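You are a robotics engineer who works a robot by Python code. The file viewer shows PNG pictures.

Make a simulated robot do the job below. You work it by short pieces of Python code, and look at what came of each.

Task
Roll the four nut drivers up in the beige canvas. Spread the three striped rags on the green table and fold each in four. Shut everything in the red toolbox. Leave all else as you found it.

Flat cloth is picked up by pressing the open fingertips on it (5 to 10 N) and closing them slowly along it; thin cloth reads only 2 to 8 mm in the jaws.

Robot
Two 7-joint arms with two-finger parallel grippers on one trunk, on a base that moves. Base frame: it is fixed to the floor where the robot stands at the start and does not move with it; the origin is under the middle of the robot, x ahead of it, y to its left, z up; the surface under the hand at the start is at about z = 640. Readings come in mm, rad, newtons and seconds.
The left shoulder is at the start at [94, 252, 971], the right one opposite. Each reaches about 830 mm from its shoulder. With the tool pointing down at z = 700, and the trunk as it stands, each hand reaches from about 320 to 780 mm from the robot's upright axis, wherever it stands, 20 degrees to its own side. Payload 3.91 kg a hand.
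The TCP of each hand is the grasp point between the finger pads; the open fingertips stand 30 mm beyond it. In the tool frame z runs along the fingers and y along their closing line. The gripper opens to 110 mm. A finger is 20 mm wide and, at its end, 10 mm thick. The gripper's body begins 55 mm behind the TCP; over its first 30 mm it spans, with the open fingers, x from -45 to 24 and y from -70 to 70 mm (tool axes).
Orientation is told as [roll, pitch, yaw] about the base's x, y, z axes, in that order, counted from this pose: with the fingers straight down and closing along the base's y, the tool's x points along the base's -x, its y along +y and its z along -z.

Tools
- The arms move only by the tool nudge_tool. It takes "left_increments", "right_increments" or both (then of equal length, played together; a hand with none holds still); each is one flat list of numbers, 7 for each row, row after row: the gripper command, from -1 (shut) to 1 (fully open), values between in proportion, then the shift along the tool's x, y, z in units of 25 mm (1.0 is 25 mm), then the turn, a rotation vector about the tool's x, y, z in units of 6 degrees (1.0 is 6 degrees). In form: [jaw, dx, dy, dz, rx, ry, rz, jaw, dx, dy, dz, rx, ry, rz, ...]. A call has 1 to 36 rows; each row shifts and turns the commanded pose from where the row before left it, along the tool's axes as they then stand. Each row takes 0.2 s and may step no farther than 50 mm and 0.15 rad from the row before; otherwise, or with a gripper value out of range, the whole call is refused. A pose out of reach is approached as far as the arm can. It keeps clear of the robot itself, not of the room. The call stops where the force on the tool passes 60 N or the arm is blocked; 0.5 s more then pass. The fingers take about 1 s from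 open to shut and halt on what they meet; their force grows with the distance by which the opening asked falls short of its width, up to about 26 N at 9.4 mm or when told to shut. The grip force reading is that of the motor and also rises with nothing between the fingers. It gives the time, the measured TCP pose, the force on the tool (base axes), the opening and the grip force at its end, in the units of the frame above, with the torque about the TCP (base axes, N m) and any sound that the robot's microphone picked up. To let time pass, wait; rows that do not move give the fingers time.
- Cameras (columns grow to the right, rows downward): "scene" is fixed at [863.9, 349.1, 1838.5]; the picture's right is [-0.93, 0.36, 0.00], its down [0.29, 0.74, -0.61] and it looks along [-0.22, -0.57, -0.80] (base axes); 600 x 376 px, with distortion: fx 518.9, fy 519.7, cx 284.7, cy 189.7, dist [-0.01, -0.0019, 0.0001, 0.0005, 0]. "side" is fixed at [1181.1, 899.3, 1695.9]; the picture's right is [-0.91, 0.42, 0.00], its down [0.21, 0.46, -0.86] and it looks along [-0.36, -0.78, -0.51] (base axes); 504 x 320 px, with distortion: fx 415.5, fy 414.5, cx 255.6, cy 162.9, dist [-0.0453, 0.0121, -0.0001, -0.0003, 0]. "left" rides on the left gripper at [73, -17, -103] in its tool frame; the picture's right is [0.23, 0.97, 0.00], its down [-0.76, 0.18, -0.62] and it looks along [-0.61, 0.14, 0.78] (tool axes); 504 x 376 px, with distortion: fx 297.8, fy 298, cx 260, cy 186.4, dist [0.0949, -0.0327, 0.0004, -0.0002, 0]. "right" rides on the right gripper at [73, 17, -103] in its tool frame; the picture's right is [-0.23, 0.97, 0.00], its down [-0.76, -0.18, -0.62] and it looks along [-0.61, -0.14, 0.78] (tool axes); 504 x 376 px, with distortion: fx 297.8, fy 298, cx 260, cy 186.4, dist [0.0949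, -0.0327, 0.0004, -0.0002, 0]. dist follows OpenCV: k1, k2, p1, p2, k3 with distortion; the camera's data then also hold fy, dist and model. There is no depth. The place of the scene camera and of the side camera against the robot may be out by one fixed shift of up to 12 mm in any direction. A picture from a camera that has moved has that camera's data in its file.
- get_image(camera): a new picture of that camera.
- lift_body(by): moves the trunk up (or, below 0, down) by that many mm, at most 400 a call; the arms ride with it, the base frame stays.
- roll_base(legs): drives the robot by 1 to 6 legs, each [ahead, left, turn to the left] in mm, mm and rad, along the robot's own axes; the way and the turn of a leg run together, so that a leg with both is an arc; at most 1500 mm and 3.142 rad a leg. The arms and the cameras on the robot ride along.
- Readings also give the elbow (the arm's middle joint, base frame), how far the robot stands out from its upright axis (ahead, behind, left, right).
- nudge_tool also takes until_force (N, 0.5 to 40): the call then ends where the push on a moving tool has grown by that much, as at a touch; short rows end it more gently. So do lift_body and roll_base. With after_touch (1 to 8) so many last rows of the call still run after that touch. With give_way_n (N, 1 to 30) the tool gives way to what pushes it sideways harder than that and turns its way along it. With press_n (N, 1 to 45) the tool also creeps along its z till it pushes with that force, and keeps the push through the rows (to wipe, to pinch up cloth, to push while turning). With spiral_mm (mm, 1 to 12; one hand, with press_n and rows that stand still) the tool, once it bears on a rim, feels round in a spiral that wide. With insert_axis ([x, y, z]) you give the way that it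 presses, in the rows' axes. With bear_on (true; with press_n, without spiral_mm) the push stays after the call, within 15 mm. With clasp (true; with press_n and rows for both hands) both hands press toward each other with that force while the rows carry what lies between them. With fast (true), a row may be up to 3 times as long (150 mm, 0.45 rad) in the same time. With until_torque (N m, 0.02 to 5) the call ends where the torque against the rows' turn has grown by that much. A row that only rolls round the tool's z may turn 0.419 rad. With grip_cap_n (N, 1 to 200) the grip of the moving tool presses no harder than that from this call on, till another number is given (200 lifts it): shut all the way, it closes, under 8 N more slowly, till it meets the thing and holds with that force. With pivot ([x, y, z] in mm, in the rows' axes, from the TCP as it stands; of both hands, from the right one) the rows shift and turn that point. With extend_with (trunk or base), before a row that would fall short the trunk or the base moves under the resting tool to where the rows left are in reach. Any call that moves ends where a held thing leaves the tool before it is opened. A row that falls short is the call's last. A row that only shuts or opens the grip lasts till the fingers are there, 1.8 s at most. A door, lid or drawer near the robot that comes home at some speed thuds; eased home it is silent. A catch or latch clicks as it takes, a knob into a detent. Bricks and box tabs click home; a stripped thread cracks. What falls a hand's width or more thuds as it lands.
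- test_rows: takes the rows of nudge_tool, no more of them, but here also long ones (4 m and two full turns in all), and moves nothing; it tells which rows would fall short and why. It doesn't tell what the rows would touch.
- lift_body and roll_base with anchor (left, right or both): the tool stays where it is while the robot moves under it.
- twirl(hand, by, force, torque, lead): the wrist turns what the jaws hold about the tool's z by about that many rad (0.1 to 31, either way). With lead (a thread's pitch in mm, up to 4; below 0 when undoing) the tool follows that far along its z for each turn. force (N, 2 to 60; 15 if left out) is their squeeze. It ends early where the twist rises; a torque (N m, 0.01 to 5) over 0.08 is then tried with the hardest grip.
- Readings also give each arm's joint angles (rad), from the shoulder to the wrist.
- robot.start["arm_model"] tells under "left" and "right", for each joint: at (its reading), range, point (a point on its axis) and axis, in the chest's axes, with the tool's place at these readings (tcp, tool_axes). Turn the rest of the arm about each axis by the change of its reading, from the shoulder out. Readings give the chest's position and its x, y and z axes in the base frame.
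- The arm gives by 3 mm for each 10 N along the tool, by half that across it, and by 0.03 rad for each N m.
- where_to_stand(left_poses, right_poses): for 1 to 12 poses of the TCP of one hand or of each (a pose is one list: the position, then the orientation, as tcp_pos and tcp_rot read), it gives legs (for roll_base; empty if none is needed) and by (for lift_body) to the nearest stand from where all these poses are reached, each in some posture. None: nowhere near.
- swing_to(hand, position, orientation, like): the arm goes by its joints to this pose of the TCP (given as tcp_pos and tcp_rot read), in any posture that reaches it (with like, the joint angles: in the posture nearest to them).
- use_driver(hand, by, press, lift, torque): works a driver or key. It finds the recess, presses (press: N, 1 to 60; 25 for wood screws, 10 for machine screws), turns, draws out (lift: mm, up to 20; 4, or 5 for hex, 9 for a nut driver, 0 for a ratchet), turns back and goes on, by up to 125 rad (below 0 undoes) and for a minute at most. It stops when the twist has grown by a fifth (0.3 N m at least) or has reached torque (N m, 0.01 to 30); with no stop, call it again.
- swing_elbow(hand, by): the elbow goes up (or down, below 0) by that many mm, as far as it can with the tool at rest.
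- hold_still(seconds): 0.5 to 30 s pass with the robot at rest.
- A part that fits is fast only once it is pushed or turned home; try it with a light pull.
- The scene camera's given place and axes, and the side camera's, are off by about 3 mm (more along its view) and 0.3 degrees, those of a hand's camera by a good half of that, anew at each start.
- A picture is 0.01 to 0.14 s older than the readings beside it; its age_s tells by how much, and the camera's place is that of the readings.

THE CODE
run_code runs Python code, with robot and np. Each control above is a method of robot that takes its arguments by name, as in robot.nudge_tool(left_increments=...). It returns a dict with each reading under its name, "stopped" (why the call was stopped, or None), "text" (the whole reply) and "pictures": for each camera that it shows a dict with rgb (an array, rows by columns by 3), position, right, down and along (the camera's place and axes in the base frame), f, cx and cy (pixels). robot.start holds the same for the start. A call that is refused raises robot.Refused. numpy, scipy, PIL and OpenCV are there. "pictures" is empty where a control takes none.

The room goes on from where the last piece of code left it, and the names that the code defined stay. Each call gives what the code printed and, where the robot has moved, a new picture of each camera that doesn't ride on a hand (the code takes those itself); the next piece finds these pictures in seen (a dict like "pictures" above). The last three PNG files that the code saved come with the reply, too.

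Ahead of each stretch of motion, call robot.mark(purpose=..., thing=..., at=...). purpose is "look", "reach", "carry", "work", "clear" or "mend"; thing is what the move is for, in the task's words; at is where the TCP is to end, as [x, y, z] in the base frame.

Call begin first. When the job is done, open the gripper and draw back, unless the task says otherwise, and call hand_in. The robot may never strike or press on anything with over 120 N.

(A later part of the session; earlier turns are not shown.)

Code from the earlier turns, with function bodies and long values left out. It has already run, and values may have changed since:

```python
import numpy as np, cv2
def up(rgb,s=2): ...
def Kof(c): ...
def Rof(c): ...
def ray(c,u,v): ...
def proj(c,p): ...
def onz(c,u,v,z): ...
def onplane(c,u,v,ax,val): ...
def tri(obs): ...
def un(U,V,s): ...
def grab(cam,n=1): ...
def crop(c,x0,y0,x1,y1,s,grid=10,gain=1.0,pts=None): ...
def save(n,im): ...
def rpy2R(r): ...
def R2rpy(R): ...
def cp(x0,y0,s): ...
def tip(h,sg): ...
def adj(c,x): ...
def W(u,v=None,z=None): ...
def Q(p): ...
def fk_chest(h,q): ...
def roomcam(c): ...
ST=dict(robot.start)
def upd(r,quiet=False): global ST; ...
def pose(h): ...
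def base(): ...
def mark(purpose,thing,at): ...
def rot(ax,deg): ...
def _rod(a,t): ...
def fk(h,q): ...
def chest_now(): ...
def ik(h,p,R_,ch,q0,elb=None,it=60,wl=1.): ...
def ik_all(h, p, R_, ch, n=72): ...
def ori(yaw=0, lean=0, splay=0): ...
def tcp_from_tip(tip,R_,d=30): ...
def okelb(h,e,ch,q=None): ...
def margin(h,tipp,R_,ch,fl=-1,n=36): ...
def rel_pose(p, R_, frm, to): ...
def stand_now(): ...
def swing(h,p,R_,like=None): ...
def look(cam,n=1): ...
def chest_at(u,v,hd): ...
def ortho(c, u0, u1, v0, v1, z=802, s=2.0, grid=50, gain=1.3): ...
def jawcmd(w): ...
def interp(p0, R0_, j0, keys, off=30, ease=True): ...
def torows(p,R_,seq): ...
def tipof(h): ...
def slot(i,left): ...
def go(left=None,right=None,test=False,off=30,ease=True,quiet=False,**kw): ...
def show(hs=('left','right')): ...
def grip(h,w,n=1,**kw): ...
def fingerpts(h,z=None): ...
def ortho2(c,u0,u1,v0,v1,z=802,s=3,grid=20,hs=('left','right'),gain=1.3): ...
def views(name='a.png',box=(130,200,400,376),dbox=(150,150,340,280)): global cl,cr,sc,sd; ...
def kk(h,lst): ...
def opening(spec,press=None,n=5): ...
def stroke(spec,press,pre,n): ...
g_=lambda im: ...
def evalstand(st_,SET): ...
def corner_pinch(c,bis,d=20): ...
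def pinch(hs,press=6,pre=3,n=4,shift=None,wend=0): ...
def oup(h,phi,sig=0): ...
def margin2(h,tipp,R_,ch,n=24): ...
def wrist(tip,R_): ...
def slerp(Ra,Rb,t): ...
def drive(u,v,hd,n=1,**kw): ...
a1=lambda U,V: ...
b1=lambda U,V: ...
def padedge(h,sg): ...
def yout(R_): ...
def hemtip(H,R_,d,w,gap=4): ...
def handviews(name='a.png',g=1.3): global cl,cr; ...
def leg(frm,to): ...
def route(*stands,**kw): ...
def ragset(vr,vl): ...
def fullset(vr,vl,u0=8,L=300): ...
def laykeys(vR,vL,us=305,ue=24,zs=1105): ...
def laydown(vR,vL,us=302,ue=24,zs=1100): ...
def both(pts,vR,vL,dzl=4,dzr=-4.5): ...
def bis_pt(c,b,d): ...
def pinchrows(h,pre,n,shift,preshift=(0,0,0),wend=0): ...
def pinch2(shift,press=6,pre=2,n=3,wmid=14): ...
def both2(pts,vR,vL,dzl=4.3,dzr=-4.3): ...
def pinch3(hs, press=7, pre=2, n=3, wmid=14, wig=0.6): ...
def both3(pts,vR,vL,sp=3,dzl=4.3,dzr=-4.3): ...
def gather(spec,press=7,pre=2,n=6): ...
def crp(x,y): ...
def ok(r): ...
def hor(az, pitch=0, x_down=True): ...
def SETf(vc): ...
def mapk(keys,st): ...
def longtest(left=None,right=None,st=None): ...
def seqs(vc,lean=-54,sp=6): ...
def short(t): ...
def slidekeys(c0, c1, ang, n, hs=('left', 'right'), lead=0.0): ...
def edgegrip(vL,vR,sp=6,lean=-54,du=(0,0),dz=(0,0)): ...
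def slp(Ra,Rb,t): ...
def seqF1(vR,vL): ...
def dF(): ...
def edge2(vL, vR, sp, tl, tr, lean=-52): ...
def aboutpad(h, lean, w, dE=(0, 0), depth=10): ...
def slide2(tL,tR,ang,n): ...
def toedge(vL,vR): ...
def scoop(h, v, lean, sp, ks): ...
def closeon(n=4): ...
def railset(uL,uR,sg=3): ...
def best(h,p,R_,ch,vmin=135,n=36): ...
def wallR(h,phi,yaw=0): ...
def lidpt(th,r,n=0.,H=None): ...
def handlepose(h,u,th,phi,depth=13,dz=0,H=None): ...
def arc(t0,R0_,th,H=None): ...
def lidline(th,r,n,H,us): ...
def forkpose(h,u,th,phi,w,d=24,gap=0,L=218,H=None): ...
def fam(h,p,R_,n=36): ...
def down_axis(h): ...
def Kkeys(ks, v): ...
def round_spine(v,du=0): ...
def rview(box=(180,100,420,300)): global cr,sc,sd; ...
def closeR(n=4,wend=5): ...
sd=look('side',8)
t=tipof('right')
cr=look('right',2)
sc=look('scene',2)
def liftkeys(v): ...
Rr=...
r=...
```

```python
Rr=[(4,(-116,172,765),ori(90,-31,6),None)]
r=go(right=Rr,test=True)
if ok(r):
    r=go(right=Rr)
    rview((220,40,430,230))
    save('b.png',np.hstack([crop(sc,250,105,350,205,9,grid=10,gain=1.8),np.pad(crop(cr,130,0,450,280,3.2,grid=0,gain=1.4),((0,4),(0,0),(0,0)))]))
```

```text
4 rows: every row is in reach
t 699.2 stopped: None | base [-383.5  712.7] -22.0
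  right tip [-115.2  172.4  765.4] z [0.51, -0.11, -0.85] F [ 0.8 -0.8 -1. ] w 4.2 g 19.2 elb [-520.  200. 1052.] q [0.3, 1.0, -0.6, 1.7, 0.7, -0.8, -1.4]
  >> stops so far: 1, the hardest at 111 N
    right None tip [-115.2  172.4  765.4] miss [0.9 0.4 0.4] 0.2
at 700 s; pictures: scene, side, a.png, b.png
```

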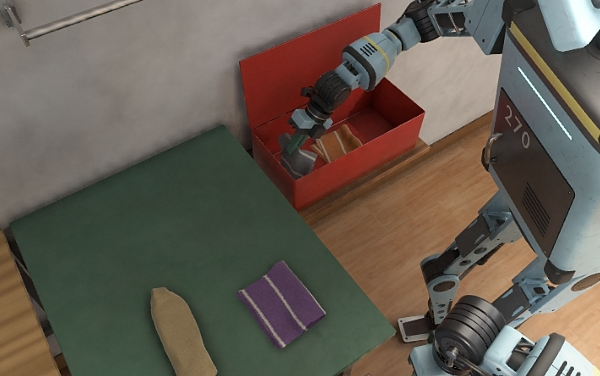

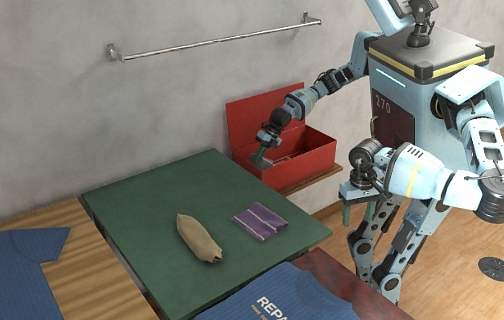

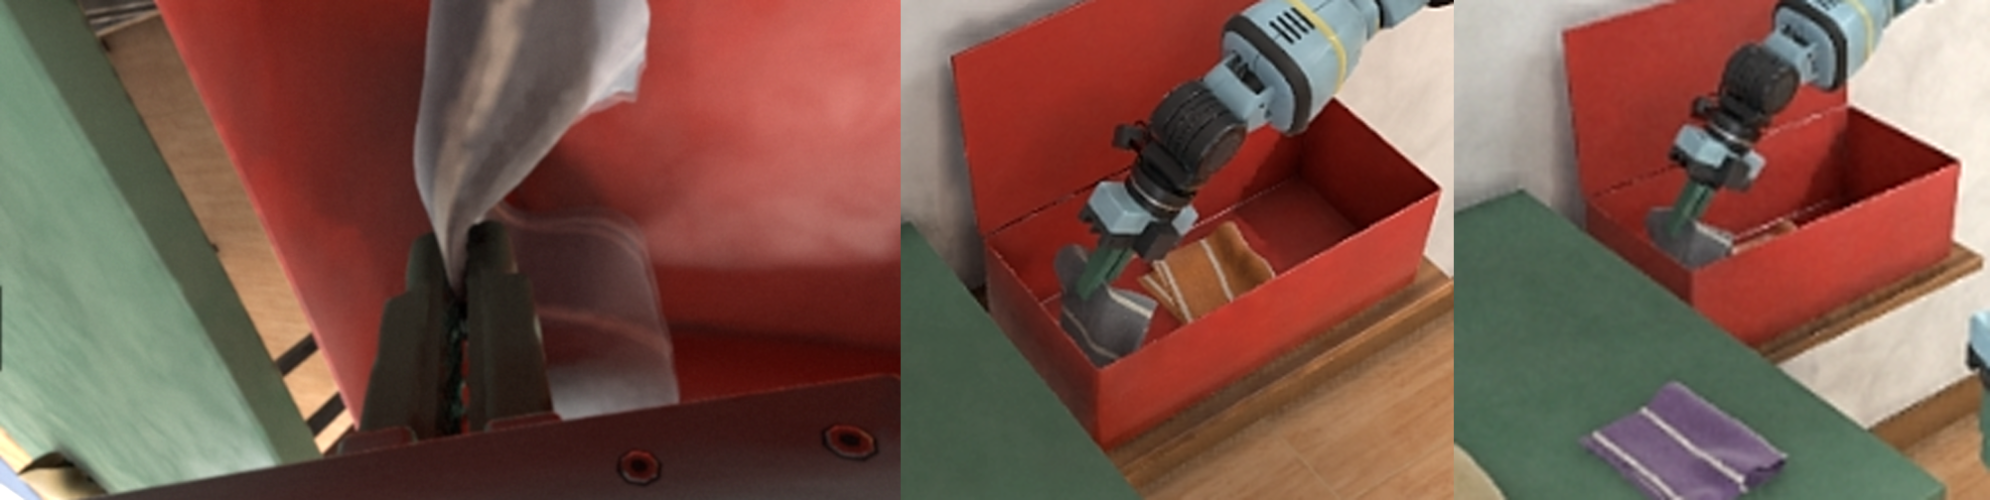

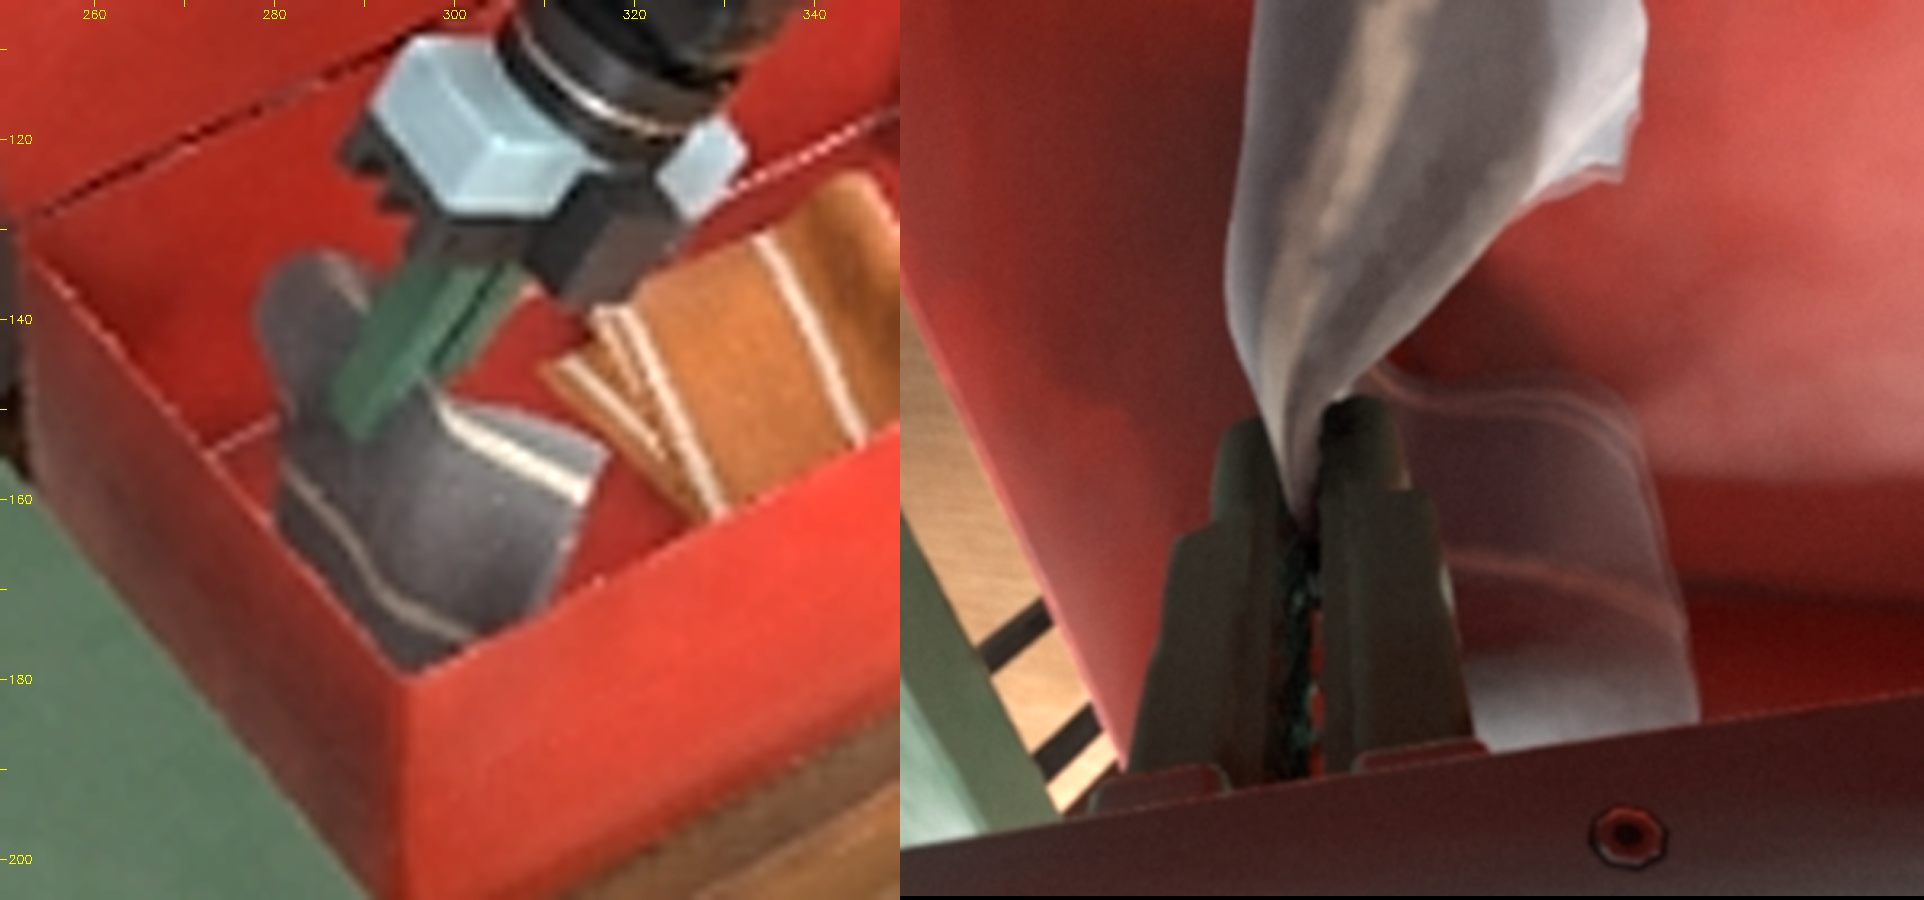

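```python
Rr=[(2,(-135,172,738),ori(90,-24,6),None),(3,(-185,171,714),ori(90,-25,6),None),(3,(-240,170,701),ori(90,-32,6),None),(3,(-283,170,690),ori(90,-38,6),None)]
r=go(right=Rr,test=True)
if ok(r):
    mark('carry','grey striped rag',(-301,173,713))
    r=go(right=Rr)
    rview((220,40,430,230))
    save('b.png',np.hstack([crop(sc,270,95,380,195,9,grid=10,gain=1.8),np.pad(crop(cr,130,0,440,280,3.2,grid=0,gain=1.4),((0,4),(0,0),(0,0)))]))
```

```text
11 rows: every row is in reach
t 702.6 stopped: None | base [-383.5  712.7] -22.0
  right tip [-284.3  169.5  690.1] z [0.61, -0.1, -0.79] F [ 0.8 -0.5 -0.8] w 4.2 g 19.1 elb [-627.  224. 1089.] q [-0.4, 1.1, -0.3, 1.7, 0.4, -0.2, -1.1]
  >> stops so far: 1, the hardest at 111 N
    right None tip [-284.3  169.5  690.1] miss [-1.3 -0.6  0.2] 0.3
at 703 s; pictures: scene, side, a.png, b.png
```

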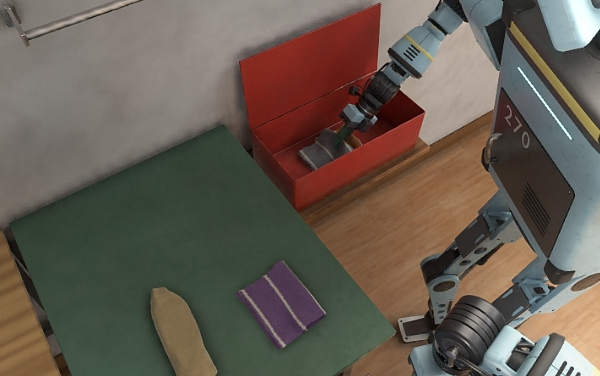

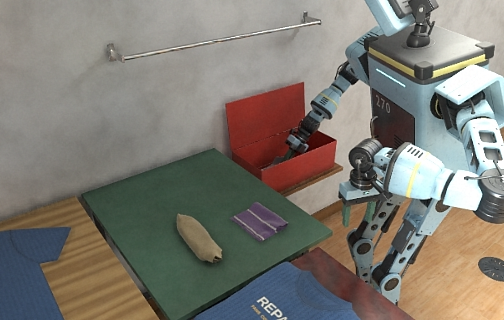

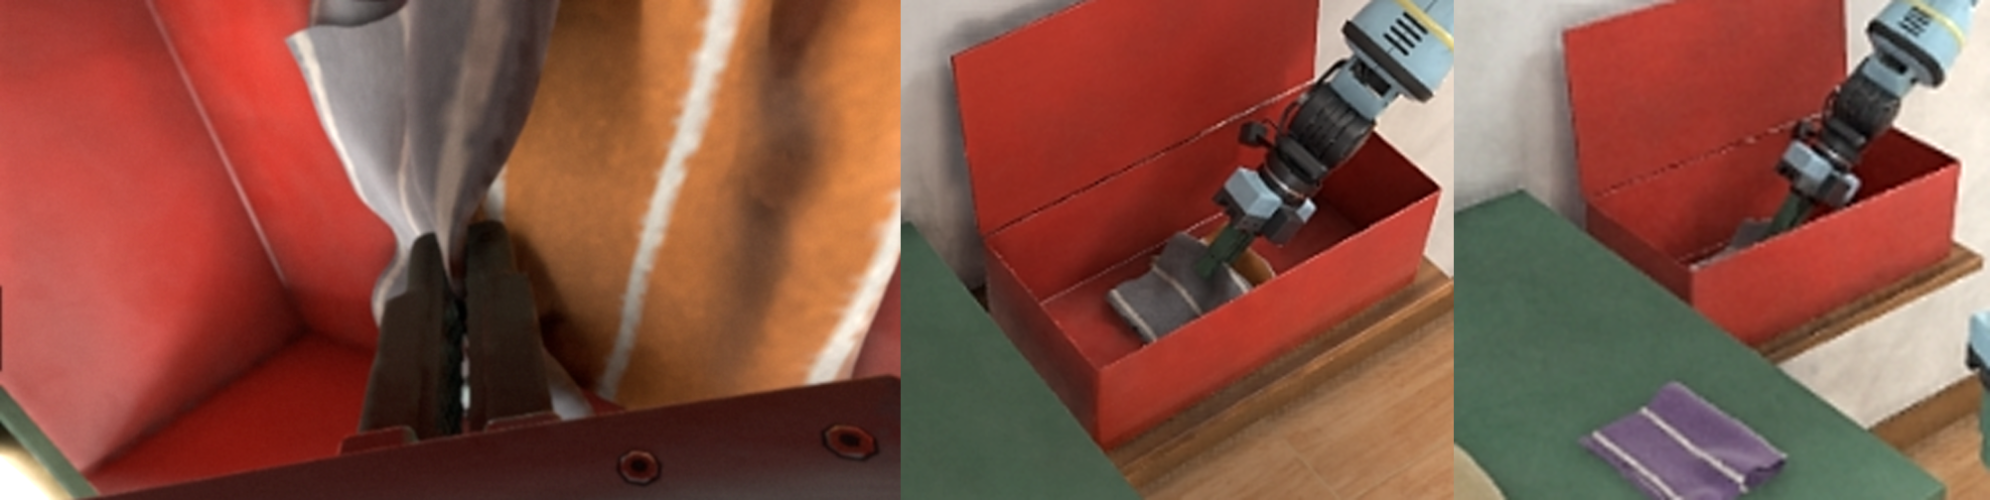

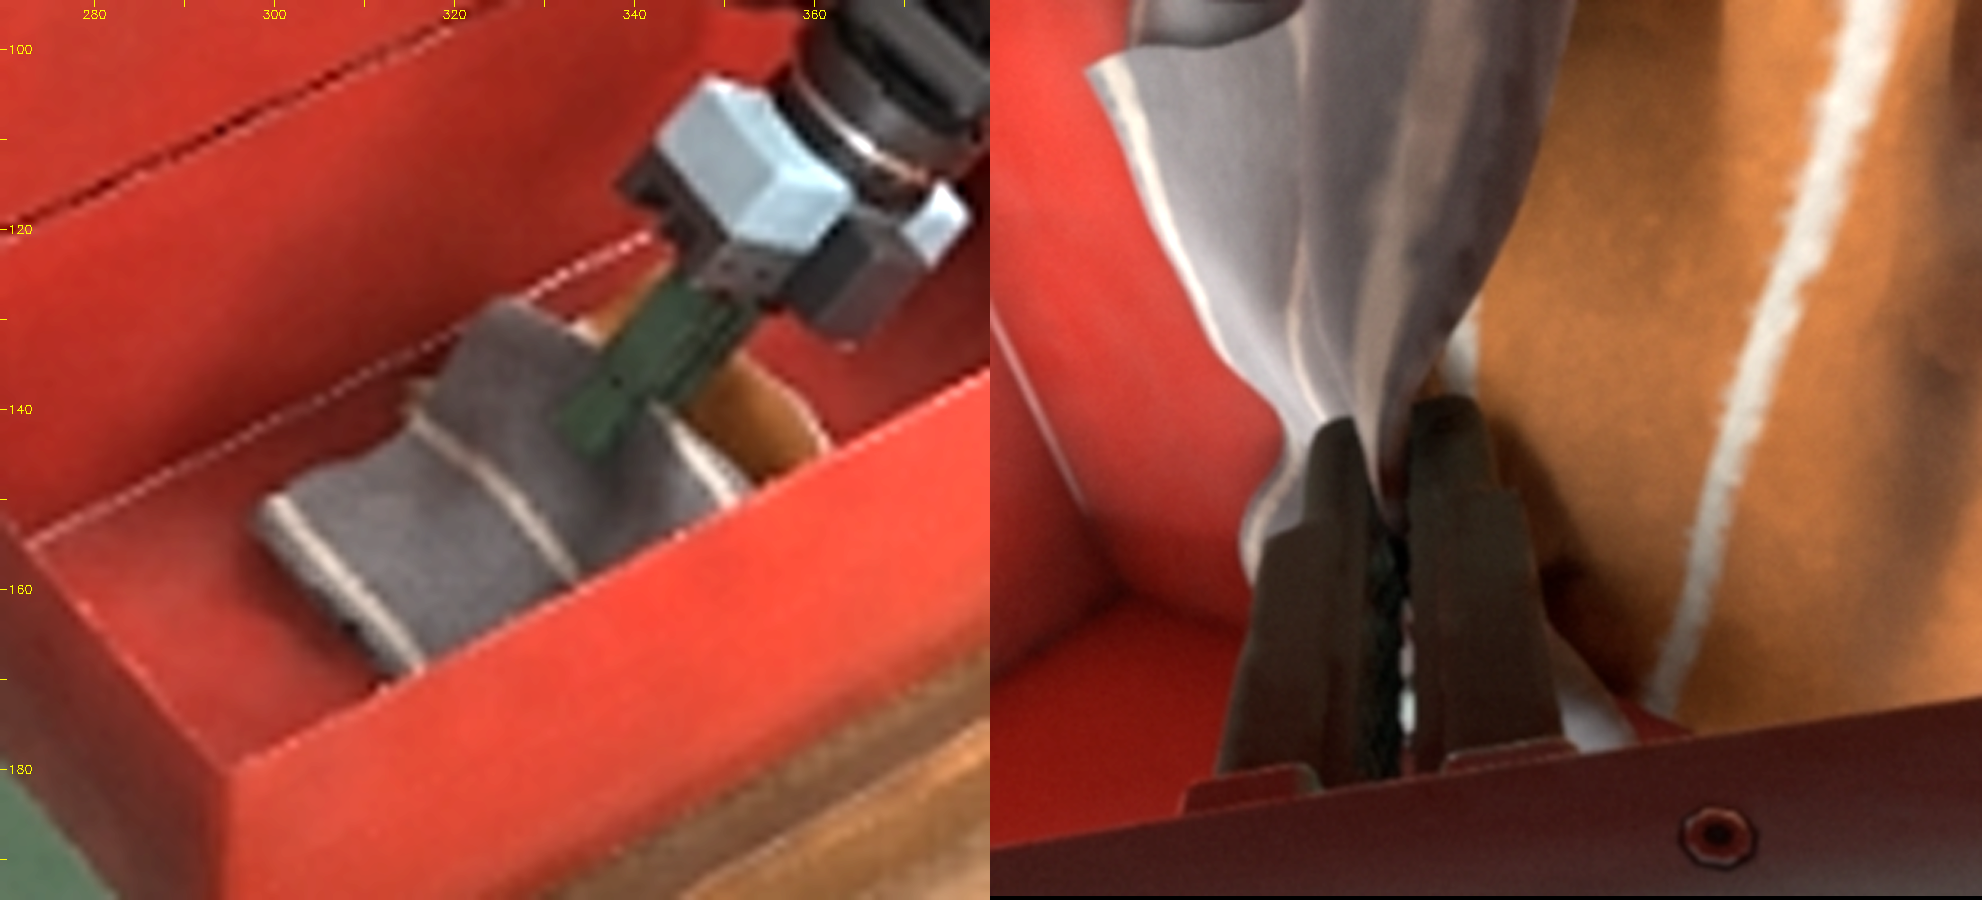

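```python
Rr=[(2,(-293,170,680),ori(90,-41,6),0),(3,(-306,170,690),ori(90,-38,6),28),(3,(-312,170,745),ori(90,-30,6),28)]
r=go(right=Rr,test=True)
if ok(r):
    mark('clear','grey striped rag',(-327,173,771))
    r=go(right=Rr)
    rview((220,40,430,230))
    save('b.png',np.hstack([ortho2(sc,-420,-140,50,290,657,3.2,hs=(),gain=1.6),ortho2(cr,-420,-140,50,290,653,3.2,hs=(),gain=1.2)]))
```

```text
8 rows: every row is in reach
t 704.9 stopped: None | base [-383.5  712.7] -22.0
  right tip [-311.9  170.6  745.3] z [0.5, -0.1, -0.86] F [ 0.7 -0.8 -0.9] w 28.2 g 0.0 elb [-638.  201. 1155.] q [-0.7, 1.3, 0.0, 1.9, 0.5, -0.3, -1.1]
  >> stops so far: 1, the hardest at 111 N
    right None tip [-311.9  170.6  745.3] miss [-0.1  0.5  0.3] 0.6
at 705 s; pictures: scene, side, a.png, b.png
```

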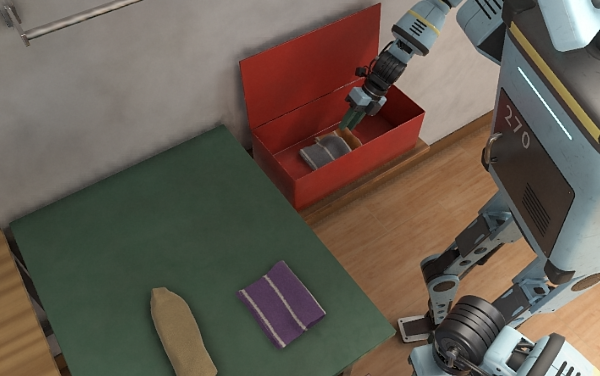

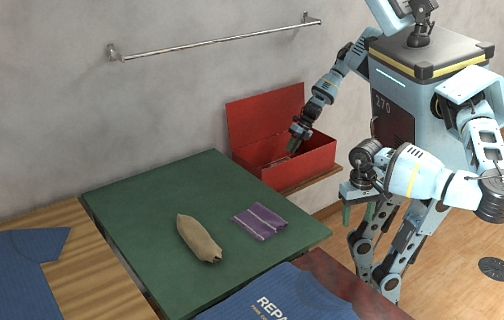

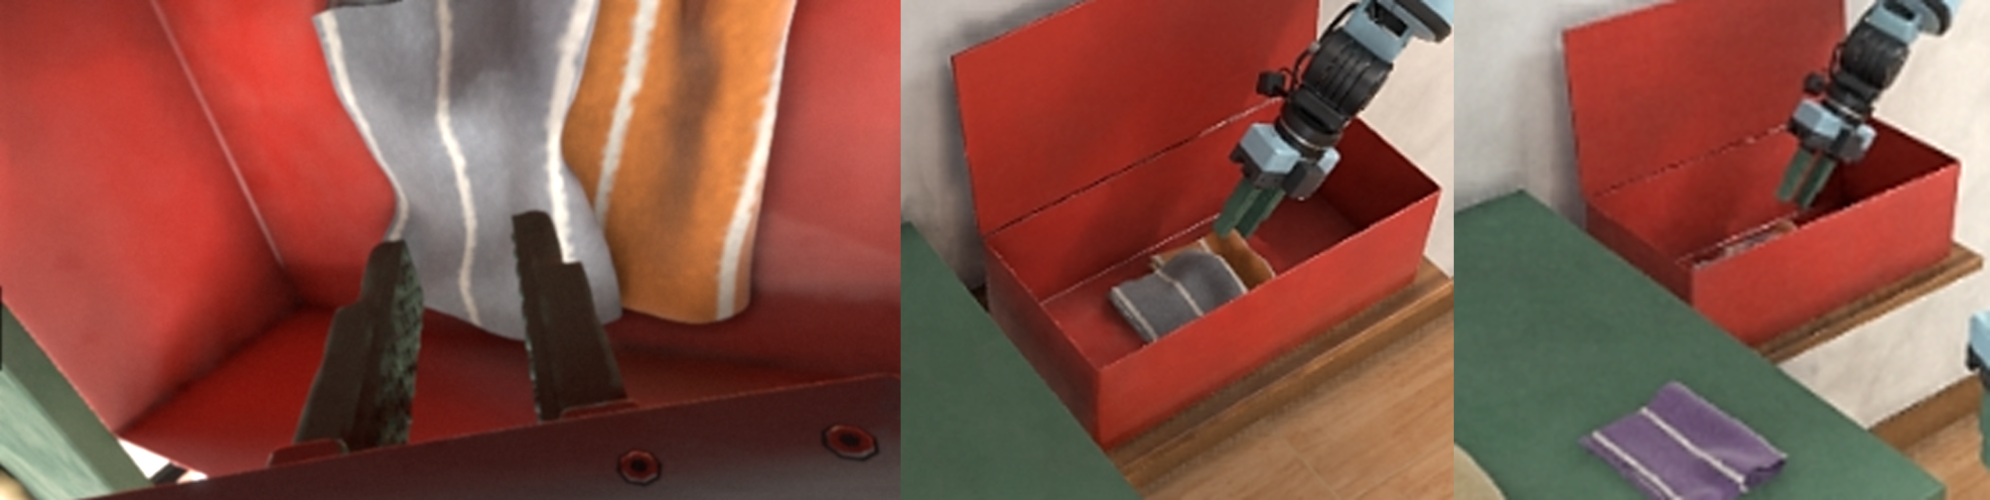

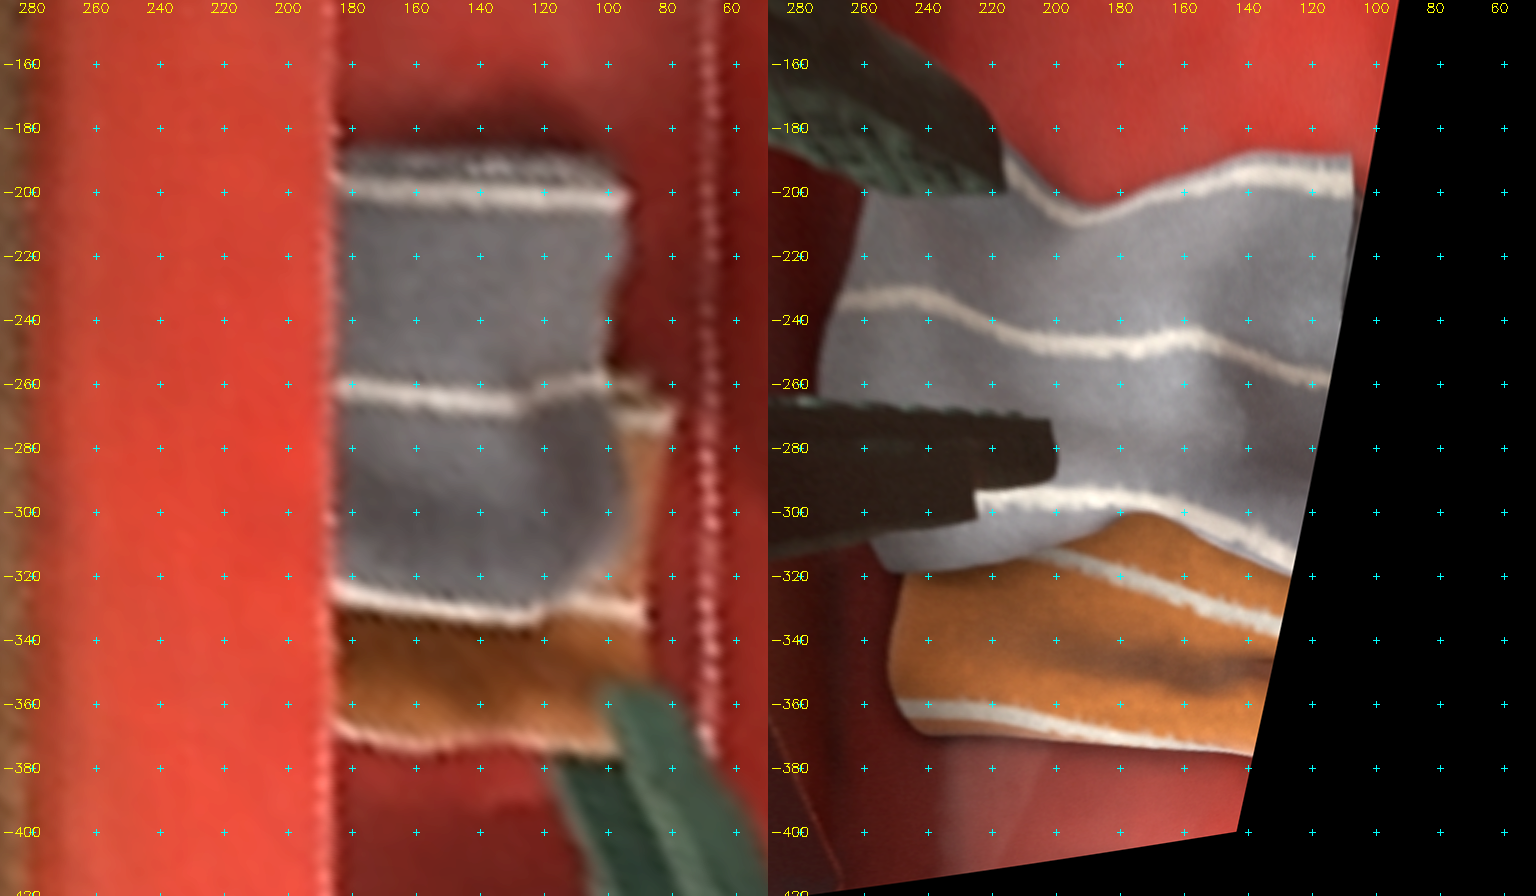

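```python
Rd=ori(90,-35,0)
Rr=[(3,(-215,178,795),ori(90,-30,6),26),(4,(-80,230,848),ori(90,-32,4),22),(5,(65,410,866),ori(90,-34,1),20),(4,(156,538,842),Rd,20),(2,(164,544,811),Rd,20)]
r=go(right=Rr,test=True)
if ok(r):
    mark('reach','purple striped rag',(147,544,835))
    r=go(right=Rr)
    cr=look('right',2); sc=look('scene',2)
    save('a.png',np.hstack([crop(cr,0,0,504,280,1.8,grid=0,gain=1.3),crop(sc,200,230,360,356,4,grid=0,gain=1.3)]))
```

```text
19 rows: every row is in reach
t 709.0 stopped: None | base [-383.6  712.6] -22.0
  right tip [163.7 545.8 810.3] z [0.57, -0.0, -0.82] F [ 0.5 -1.9  5.1] w 18.6 g 0.1 elb [-243.  419.  987.] q [0.9, -0.0, -0.9, 1.2, 0.2, -1.1, -1.1]
  >> stops so far: 1, the hardest at 111 N
    right None tip [163.7 545.8 810.3] miss [-0.2  1.9 -0.7] 0.4
at 709 s; pictures: scene, side, a.png
```

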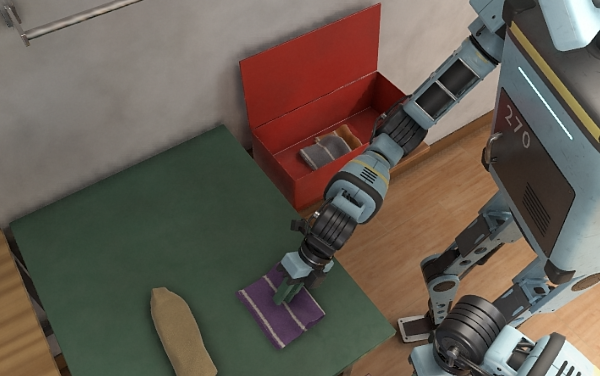

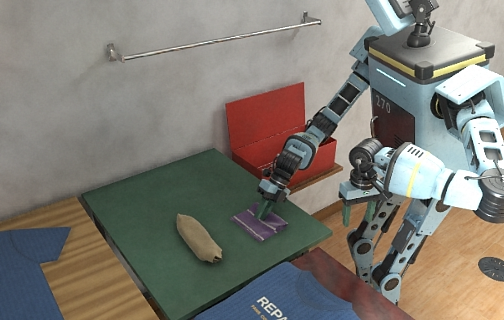

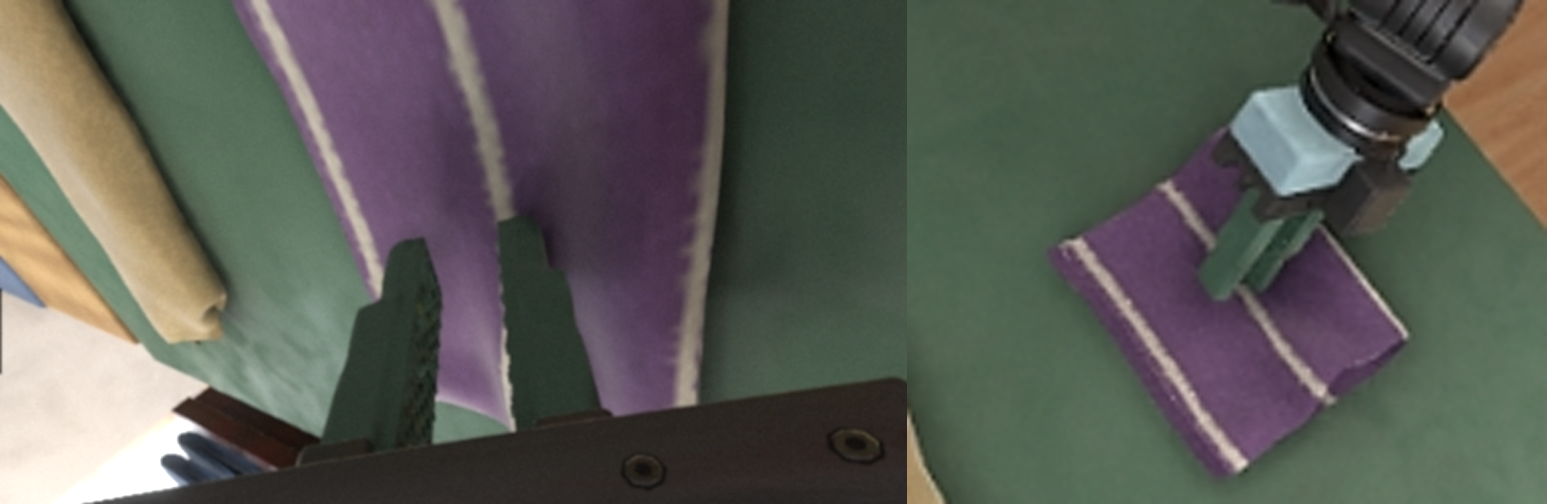

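```python
mark('work','purple striped rag',(14,470,835))
t=tipof('right')
r=go(right=[(9,np.array([t[0]-133,470,t[2]+.3]),ori(88.5,-35,0),None)],press_n=2.6,insert_axis=down_axis('right'))
cr=look('right',2); sc=look('scene',2)
save('a.png',np.hstack([crop(cr,0,0,504,280,1.8,grid=0,gain=1.3),ortho2(sc,-60,150,350,590,806,2.4)]))
```

```text
t 711.2 stopped: None | base [-383.5  712.7] -22.0
  right tip [ 31.4 470.7 810.4] z [0.58, 0.0, -0.82] F [ 2.  -0.2  3.4] w 18.6 g 0.0 elb [-367.  330.  949.] q [0.6, 0.4, -0.9, 1.8, 0.2, -1.3, -1.0]
  >> stops so far: 1, the hardest at 111 N
    right None tip [ 31.4 470.7 810.4] miss [ 0.6  0.6 -0.3] 0.3
at 711 s; pictures: scene, side, a.png
```

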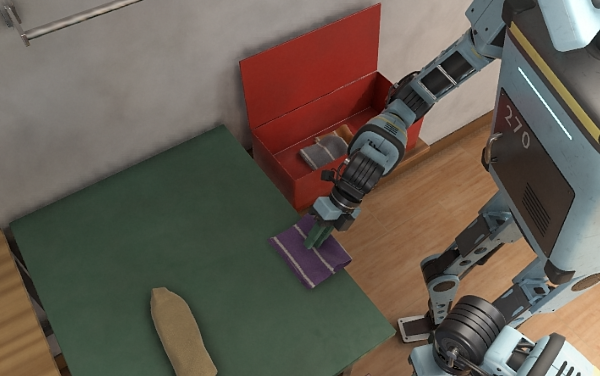

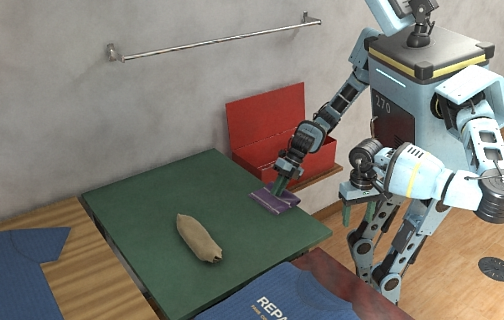

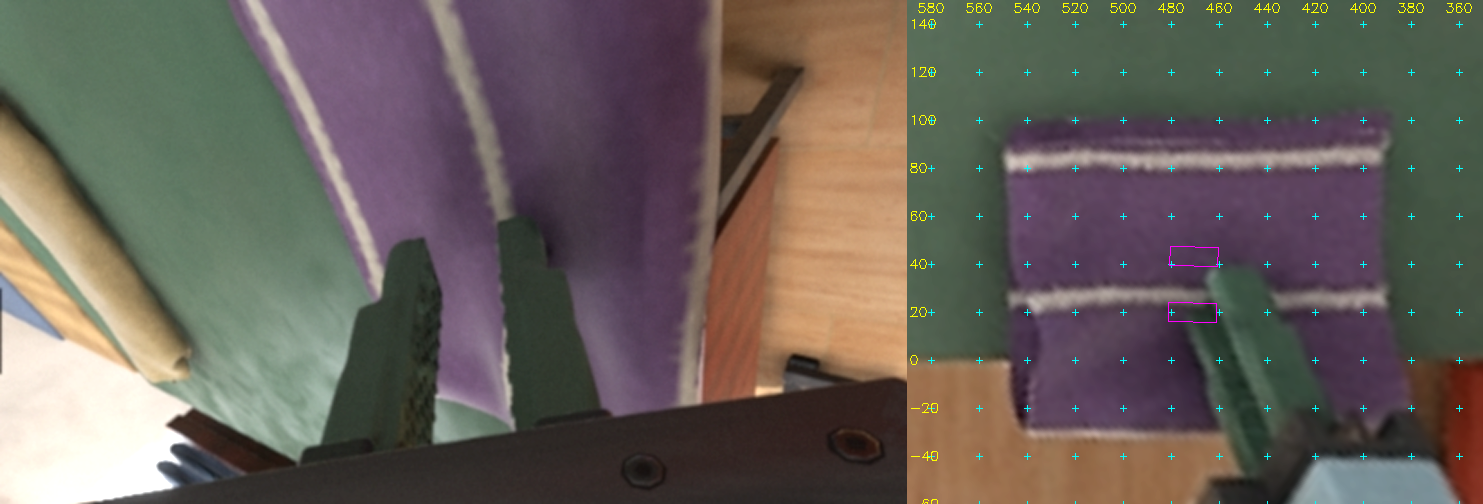

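```python
Rr=round_spine(471)
r=go(right=Rr,test=True)
if ok(r):
    mark('reach','purple striped rag',Rr[-1][1]-30*Rr[-1][2][:,2])
    r=go(right=Rr)
rview((230,160,400,320))
```

```text
12 rows: every row is in reach
t 714.0 stopped: None | base [-383.5  712.7] -22.0
  right tip [  3.4 470.1 812.9] z [0.79, -0.1, -0.6] F [ 0.4 -0.1 -0.7] w 31.8 g 0.0 elb [-436.  335.  933.] q [0.4, 0.4, -0.9, 1.9, -0.3, -1.0, -0.8]
  >> stops so far: 1, the hardest at 111 N
    right None tip [  3.4 470.1 812.9] miss [-1.2 -0.8 -1.7] 0.4
at 714 s; pictures: scene, side, a.png
```

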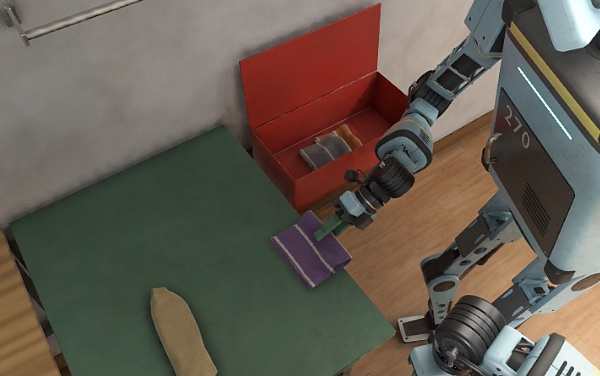

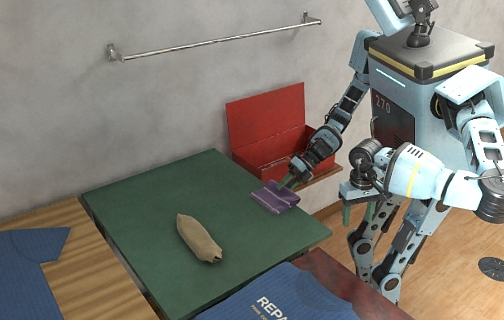

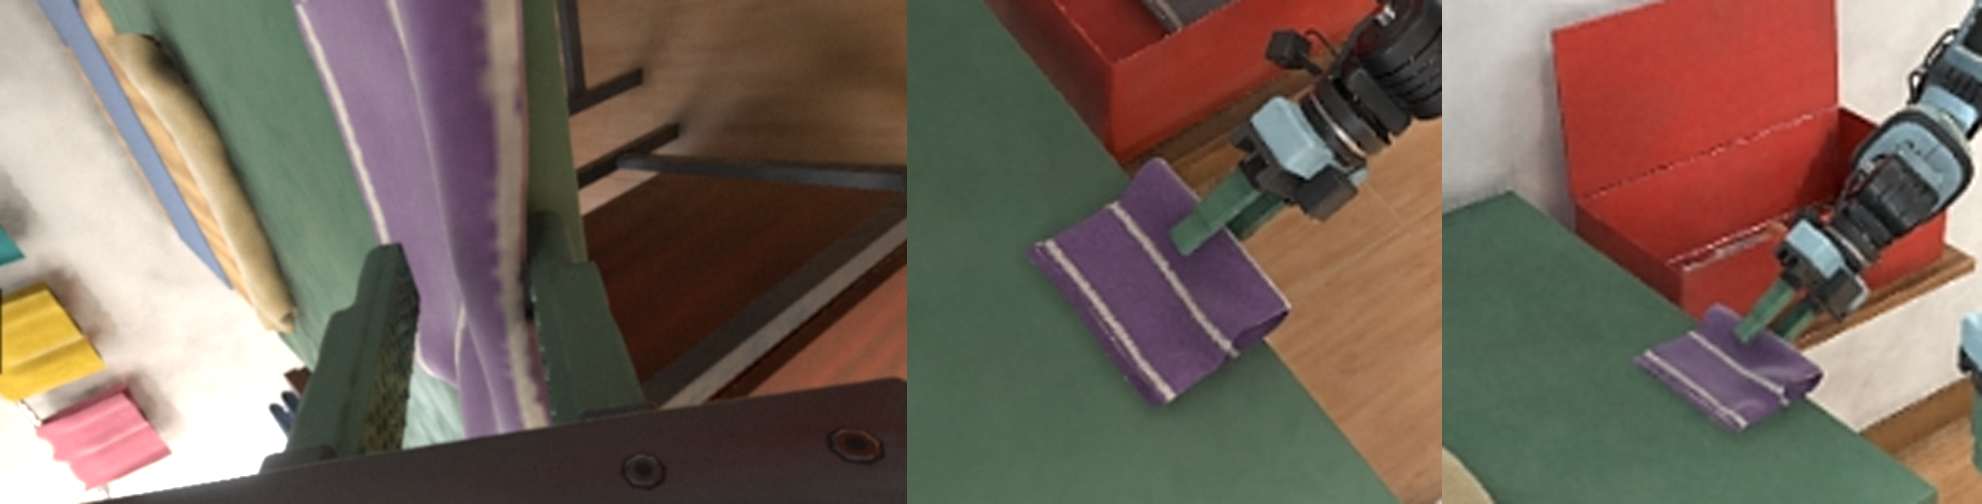

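```python
r=closeR()
v=471
Rr=[(2,(-1,v,832),ori(90,-45,6),None),(3,(6,v-2,874),ori(90,-33,6),None),(2,(6,v-18,910),ori(90,-27,6),None),(5,(-40,300,920),ori(90,-26,6),None),(3,(-94,198,906),ori(90,-25,6),None),(2,(-105,174,868),ori(90,-25,6),None),(4,(-106,171,768),ori(90,-24,6),None)]
r=go(right=Rr,test=True)
if ok(r) and 3<ST['right_grip_width']<14:
    mark('carry','purple striped rag',(-118,174,795))
    r=go(right=Rr)
    rview((220,40,430,230))
    save('b.png',np.hstack([crop(sc,250,105,350,205,9,grid=10,gain=1.8),np.pad(crop(cr,130,0,450,280,3.2,grid=0,gain=1.4),((0,4),(0,0),(0,0)))]))
```

```text
t 715.2 stopped: None | base [-383.5  712.7] -22.0
  right tip [ -3.3 470.3 805.2] z [0.8, -0.1, -0.6] F [ 1.9 -0.2  3.7] w 4.2 g 20.7 elb [-444.  336.  932.] q [0.4, 0.4, -0.9, 1.9, -0.3, -1.0, -0.8]
  >> stops so far: 1, the hardest at 111 N
    right None tip [ -3.3 470.3 805.2] miss [1.3 0.1 2.8] 0.5
21 rows: every row is in reach
t 720.2 stopped: None | base [-383.5  712.7] -22.0
  right tip [-108.1  171.   766.9] z [0.39, -0.11, -0.91] F [ 0.5 -0.9 -0.7] w 3.8 g 19.2 elb [-499.  236. 1003.] q [0.3, 0.8, -0.3, 1.7, 0.7, -1.1, -1.6]
  >> stops so far: 1, the hardest at 111 N
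    right None tip [-108.1  171.   766.9] miss [-1.8  0.  -1. ] 0.7
at 721 s; pictures: scene, side, a.png, b.png
```

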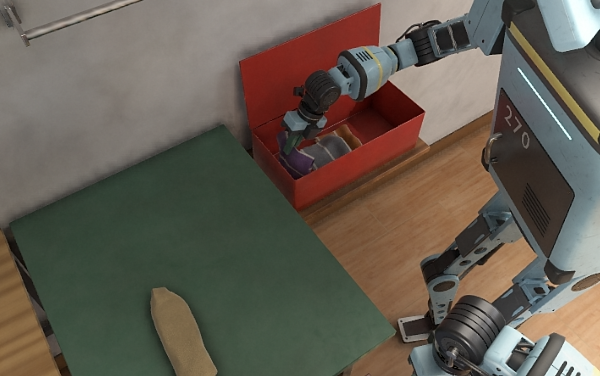

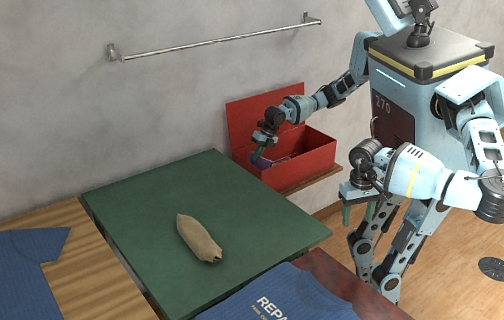

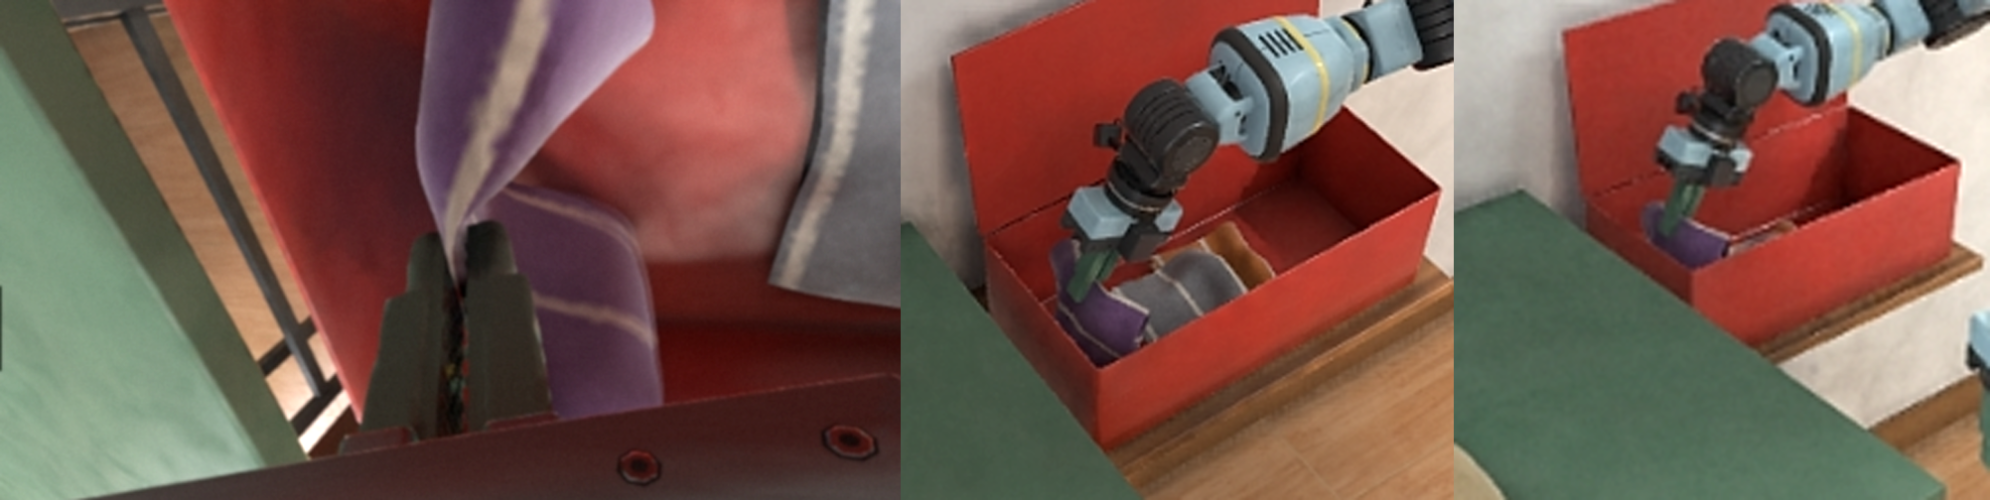

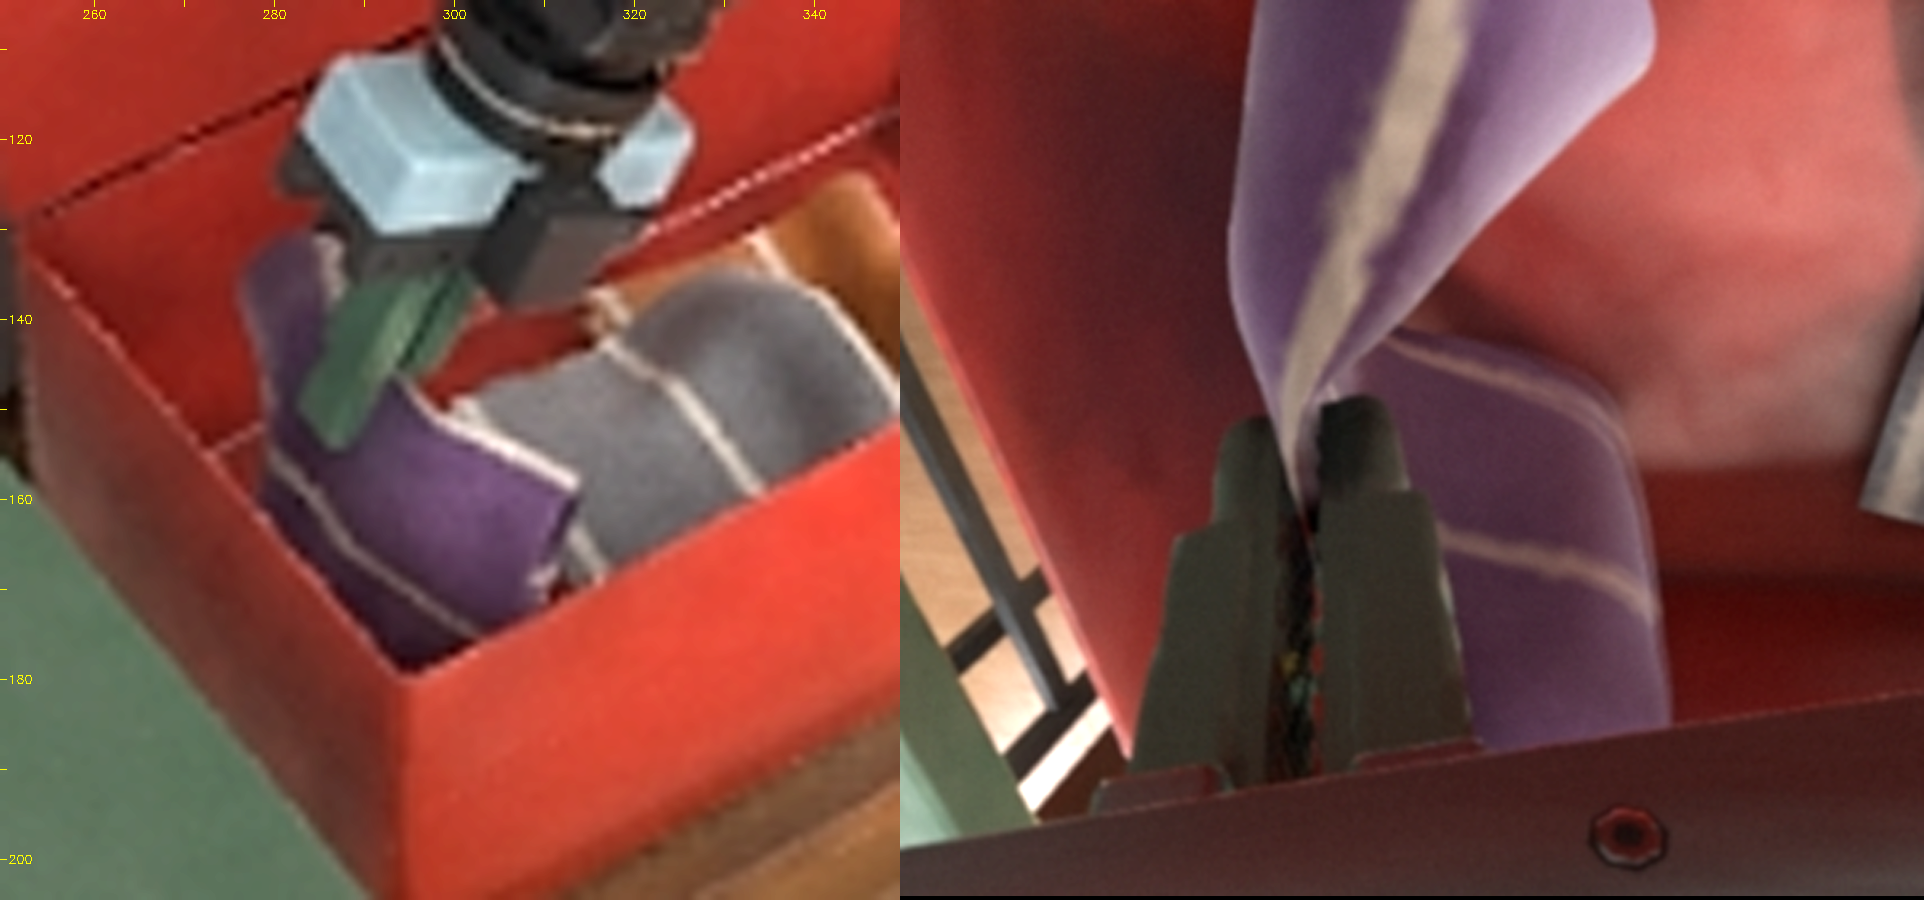

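```python
Rr=[(2,(-124,171,738),ori(90,-22,6),None),(3,(-170,170,716),ori(90,-25,6),None),(3,(-218,169,705),ori(90,-33,6),None),(3,(-250,169,697),ori(90,-41,6),None)]
r=go(right=Rr,test=True)
if ok(r):
    mark('carry','purple striped rag',(-270,172,720))
    r=go(right=Rr)
    rview((220,40,430,230))
    save('b.png',np.hstack([crop(sc,265,95,375,195,9,grid=10,gain=1.8),np.pad(crop(cr,130,0,440,280,3.2,grid=0,gain=1.4),((0,4),(0,0),(0,0)))]))
```

```text
11 rows: every row is in reach
t 723.8 stopped: None | base [-383.5  712.7] -22.0
  right tip [-250.   169.3  697.6] z [0.65, -0.1, -0.75] F [ 0.9 -0.4 -0.5] w 3.8 g 19.0 elb [-631.  255. 1050.] q [-0.3, 0.9, -0.1, 1.7, 0.8, -0.3, -1.7]
  >> stops so far: 1, the hardest at 111 N
    right None tip [-250.   169.3  697.6] miss [-0.   0.3  0.6] 0.2
at 724 s; pictures: scene, side, a.png, b.png
```

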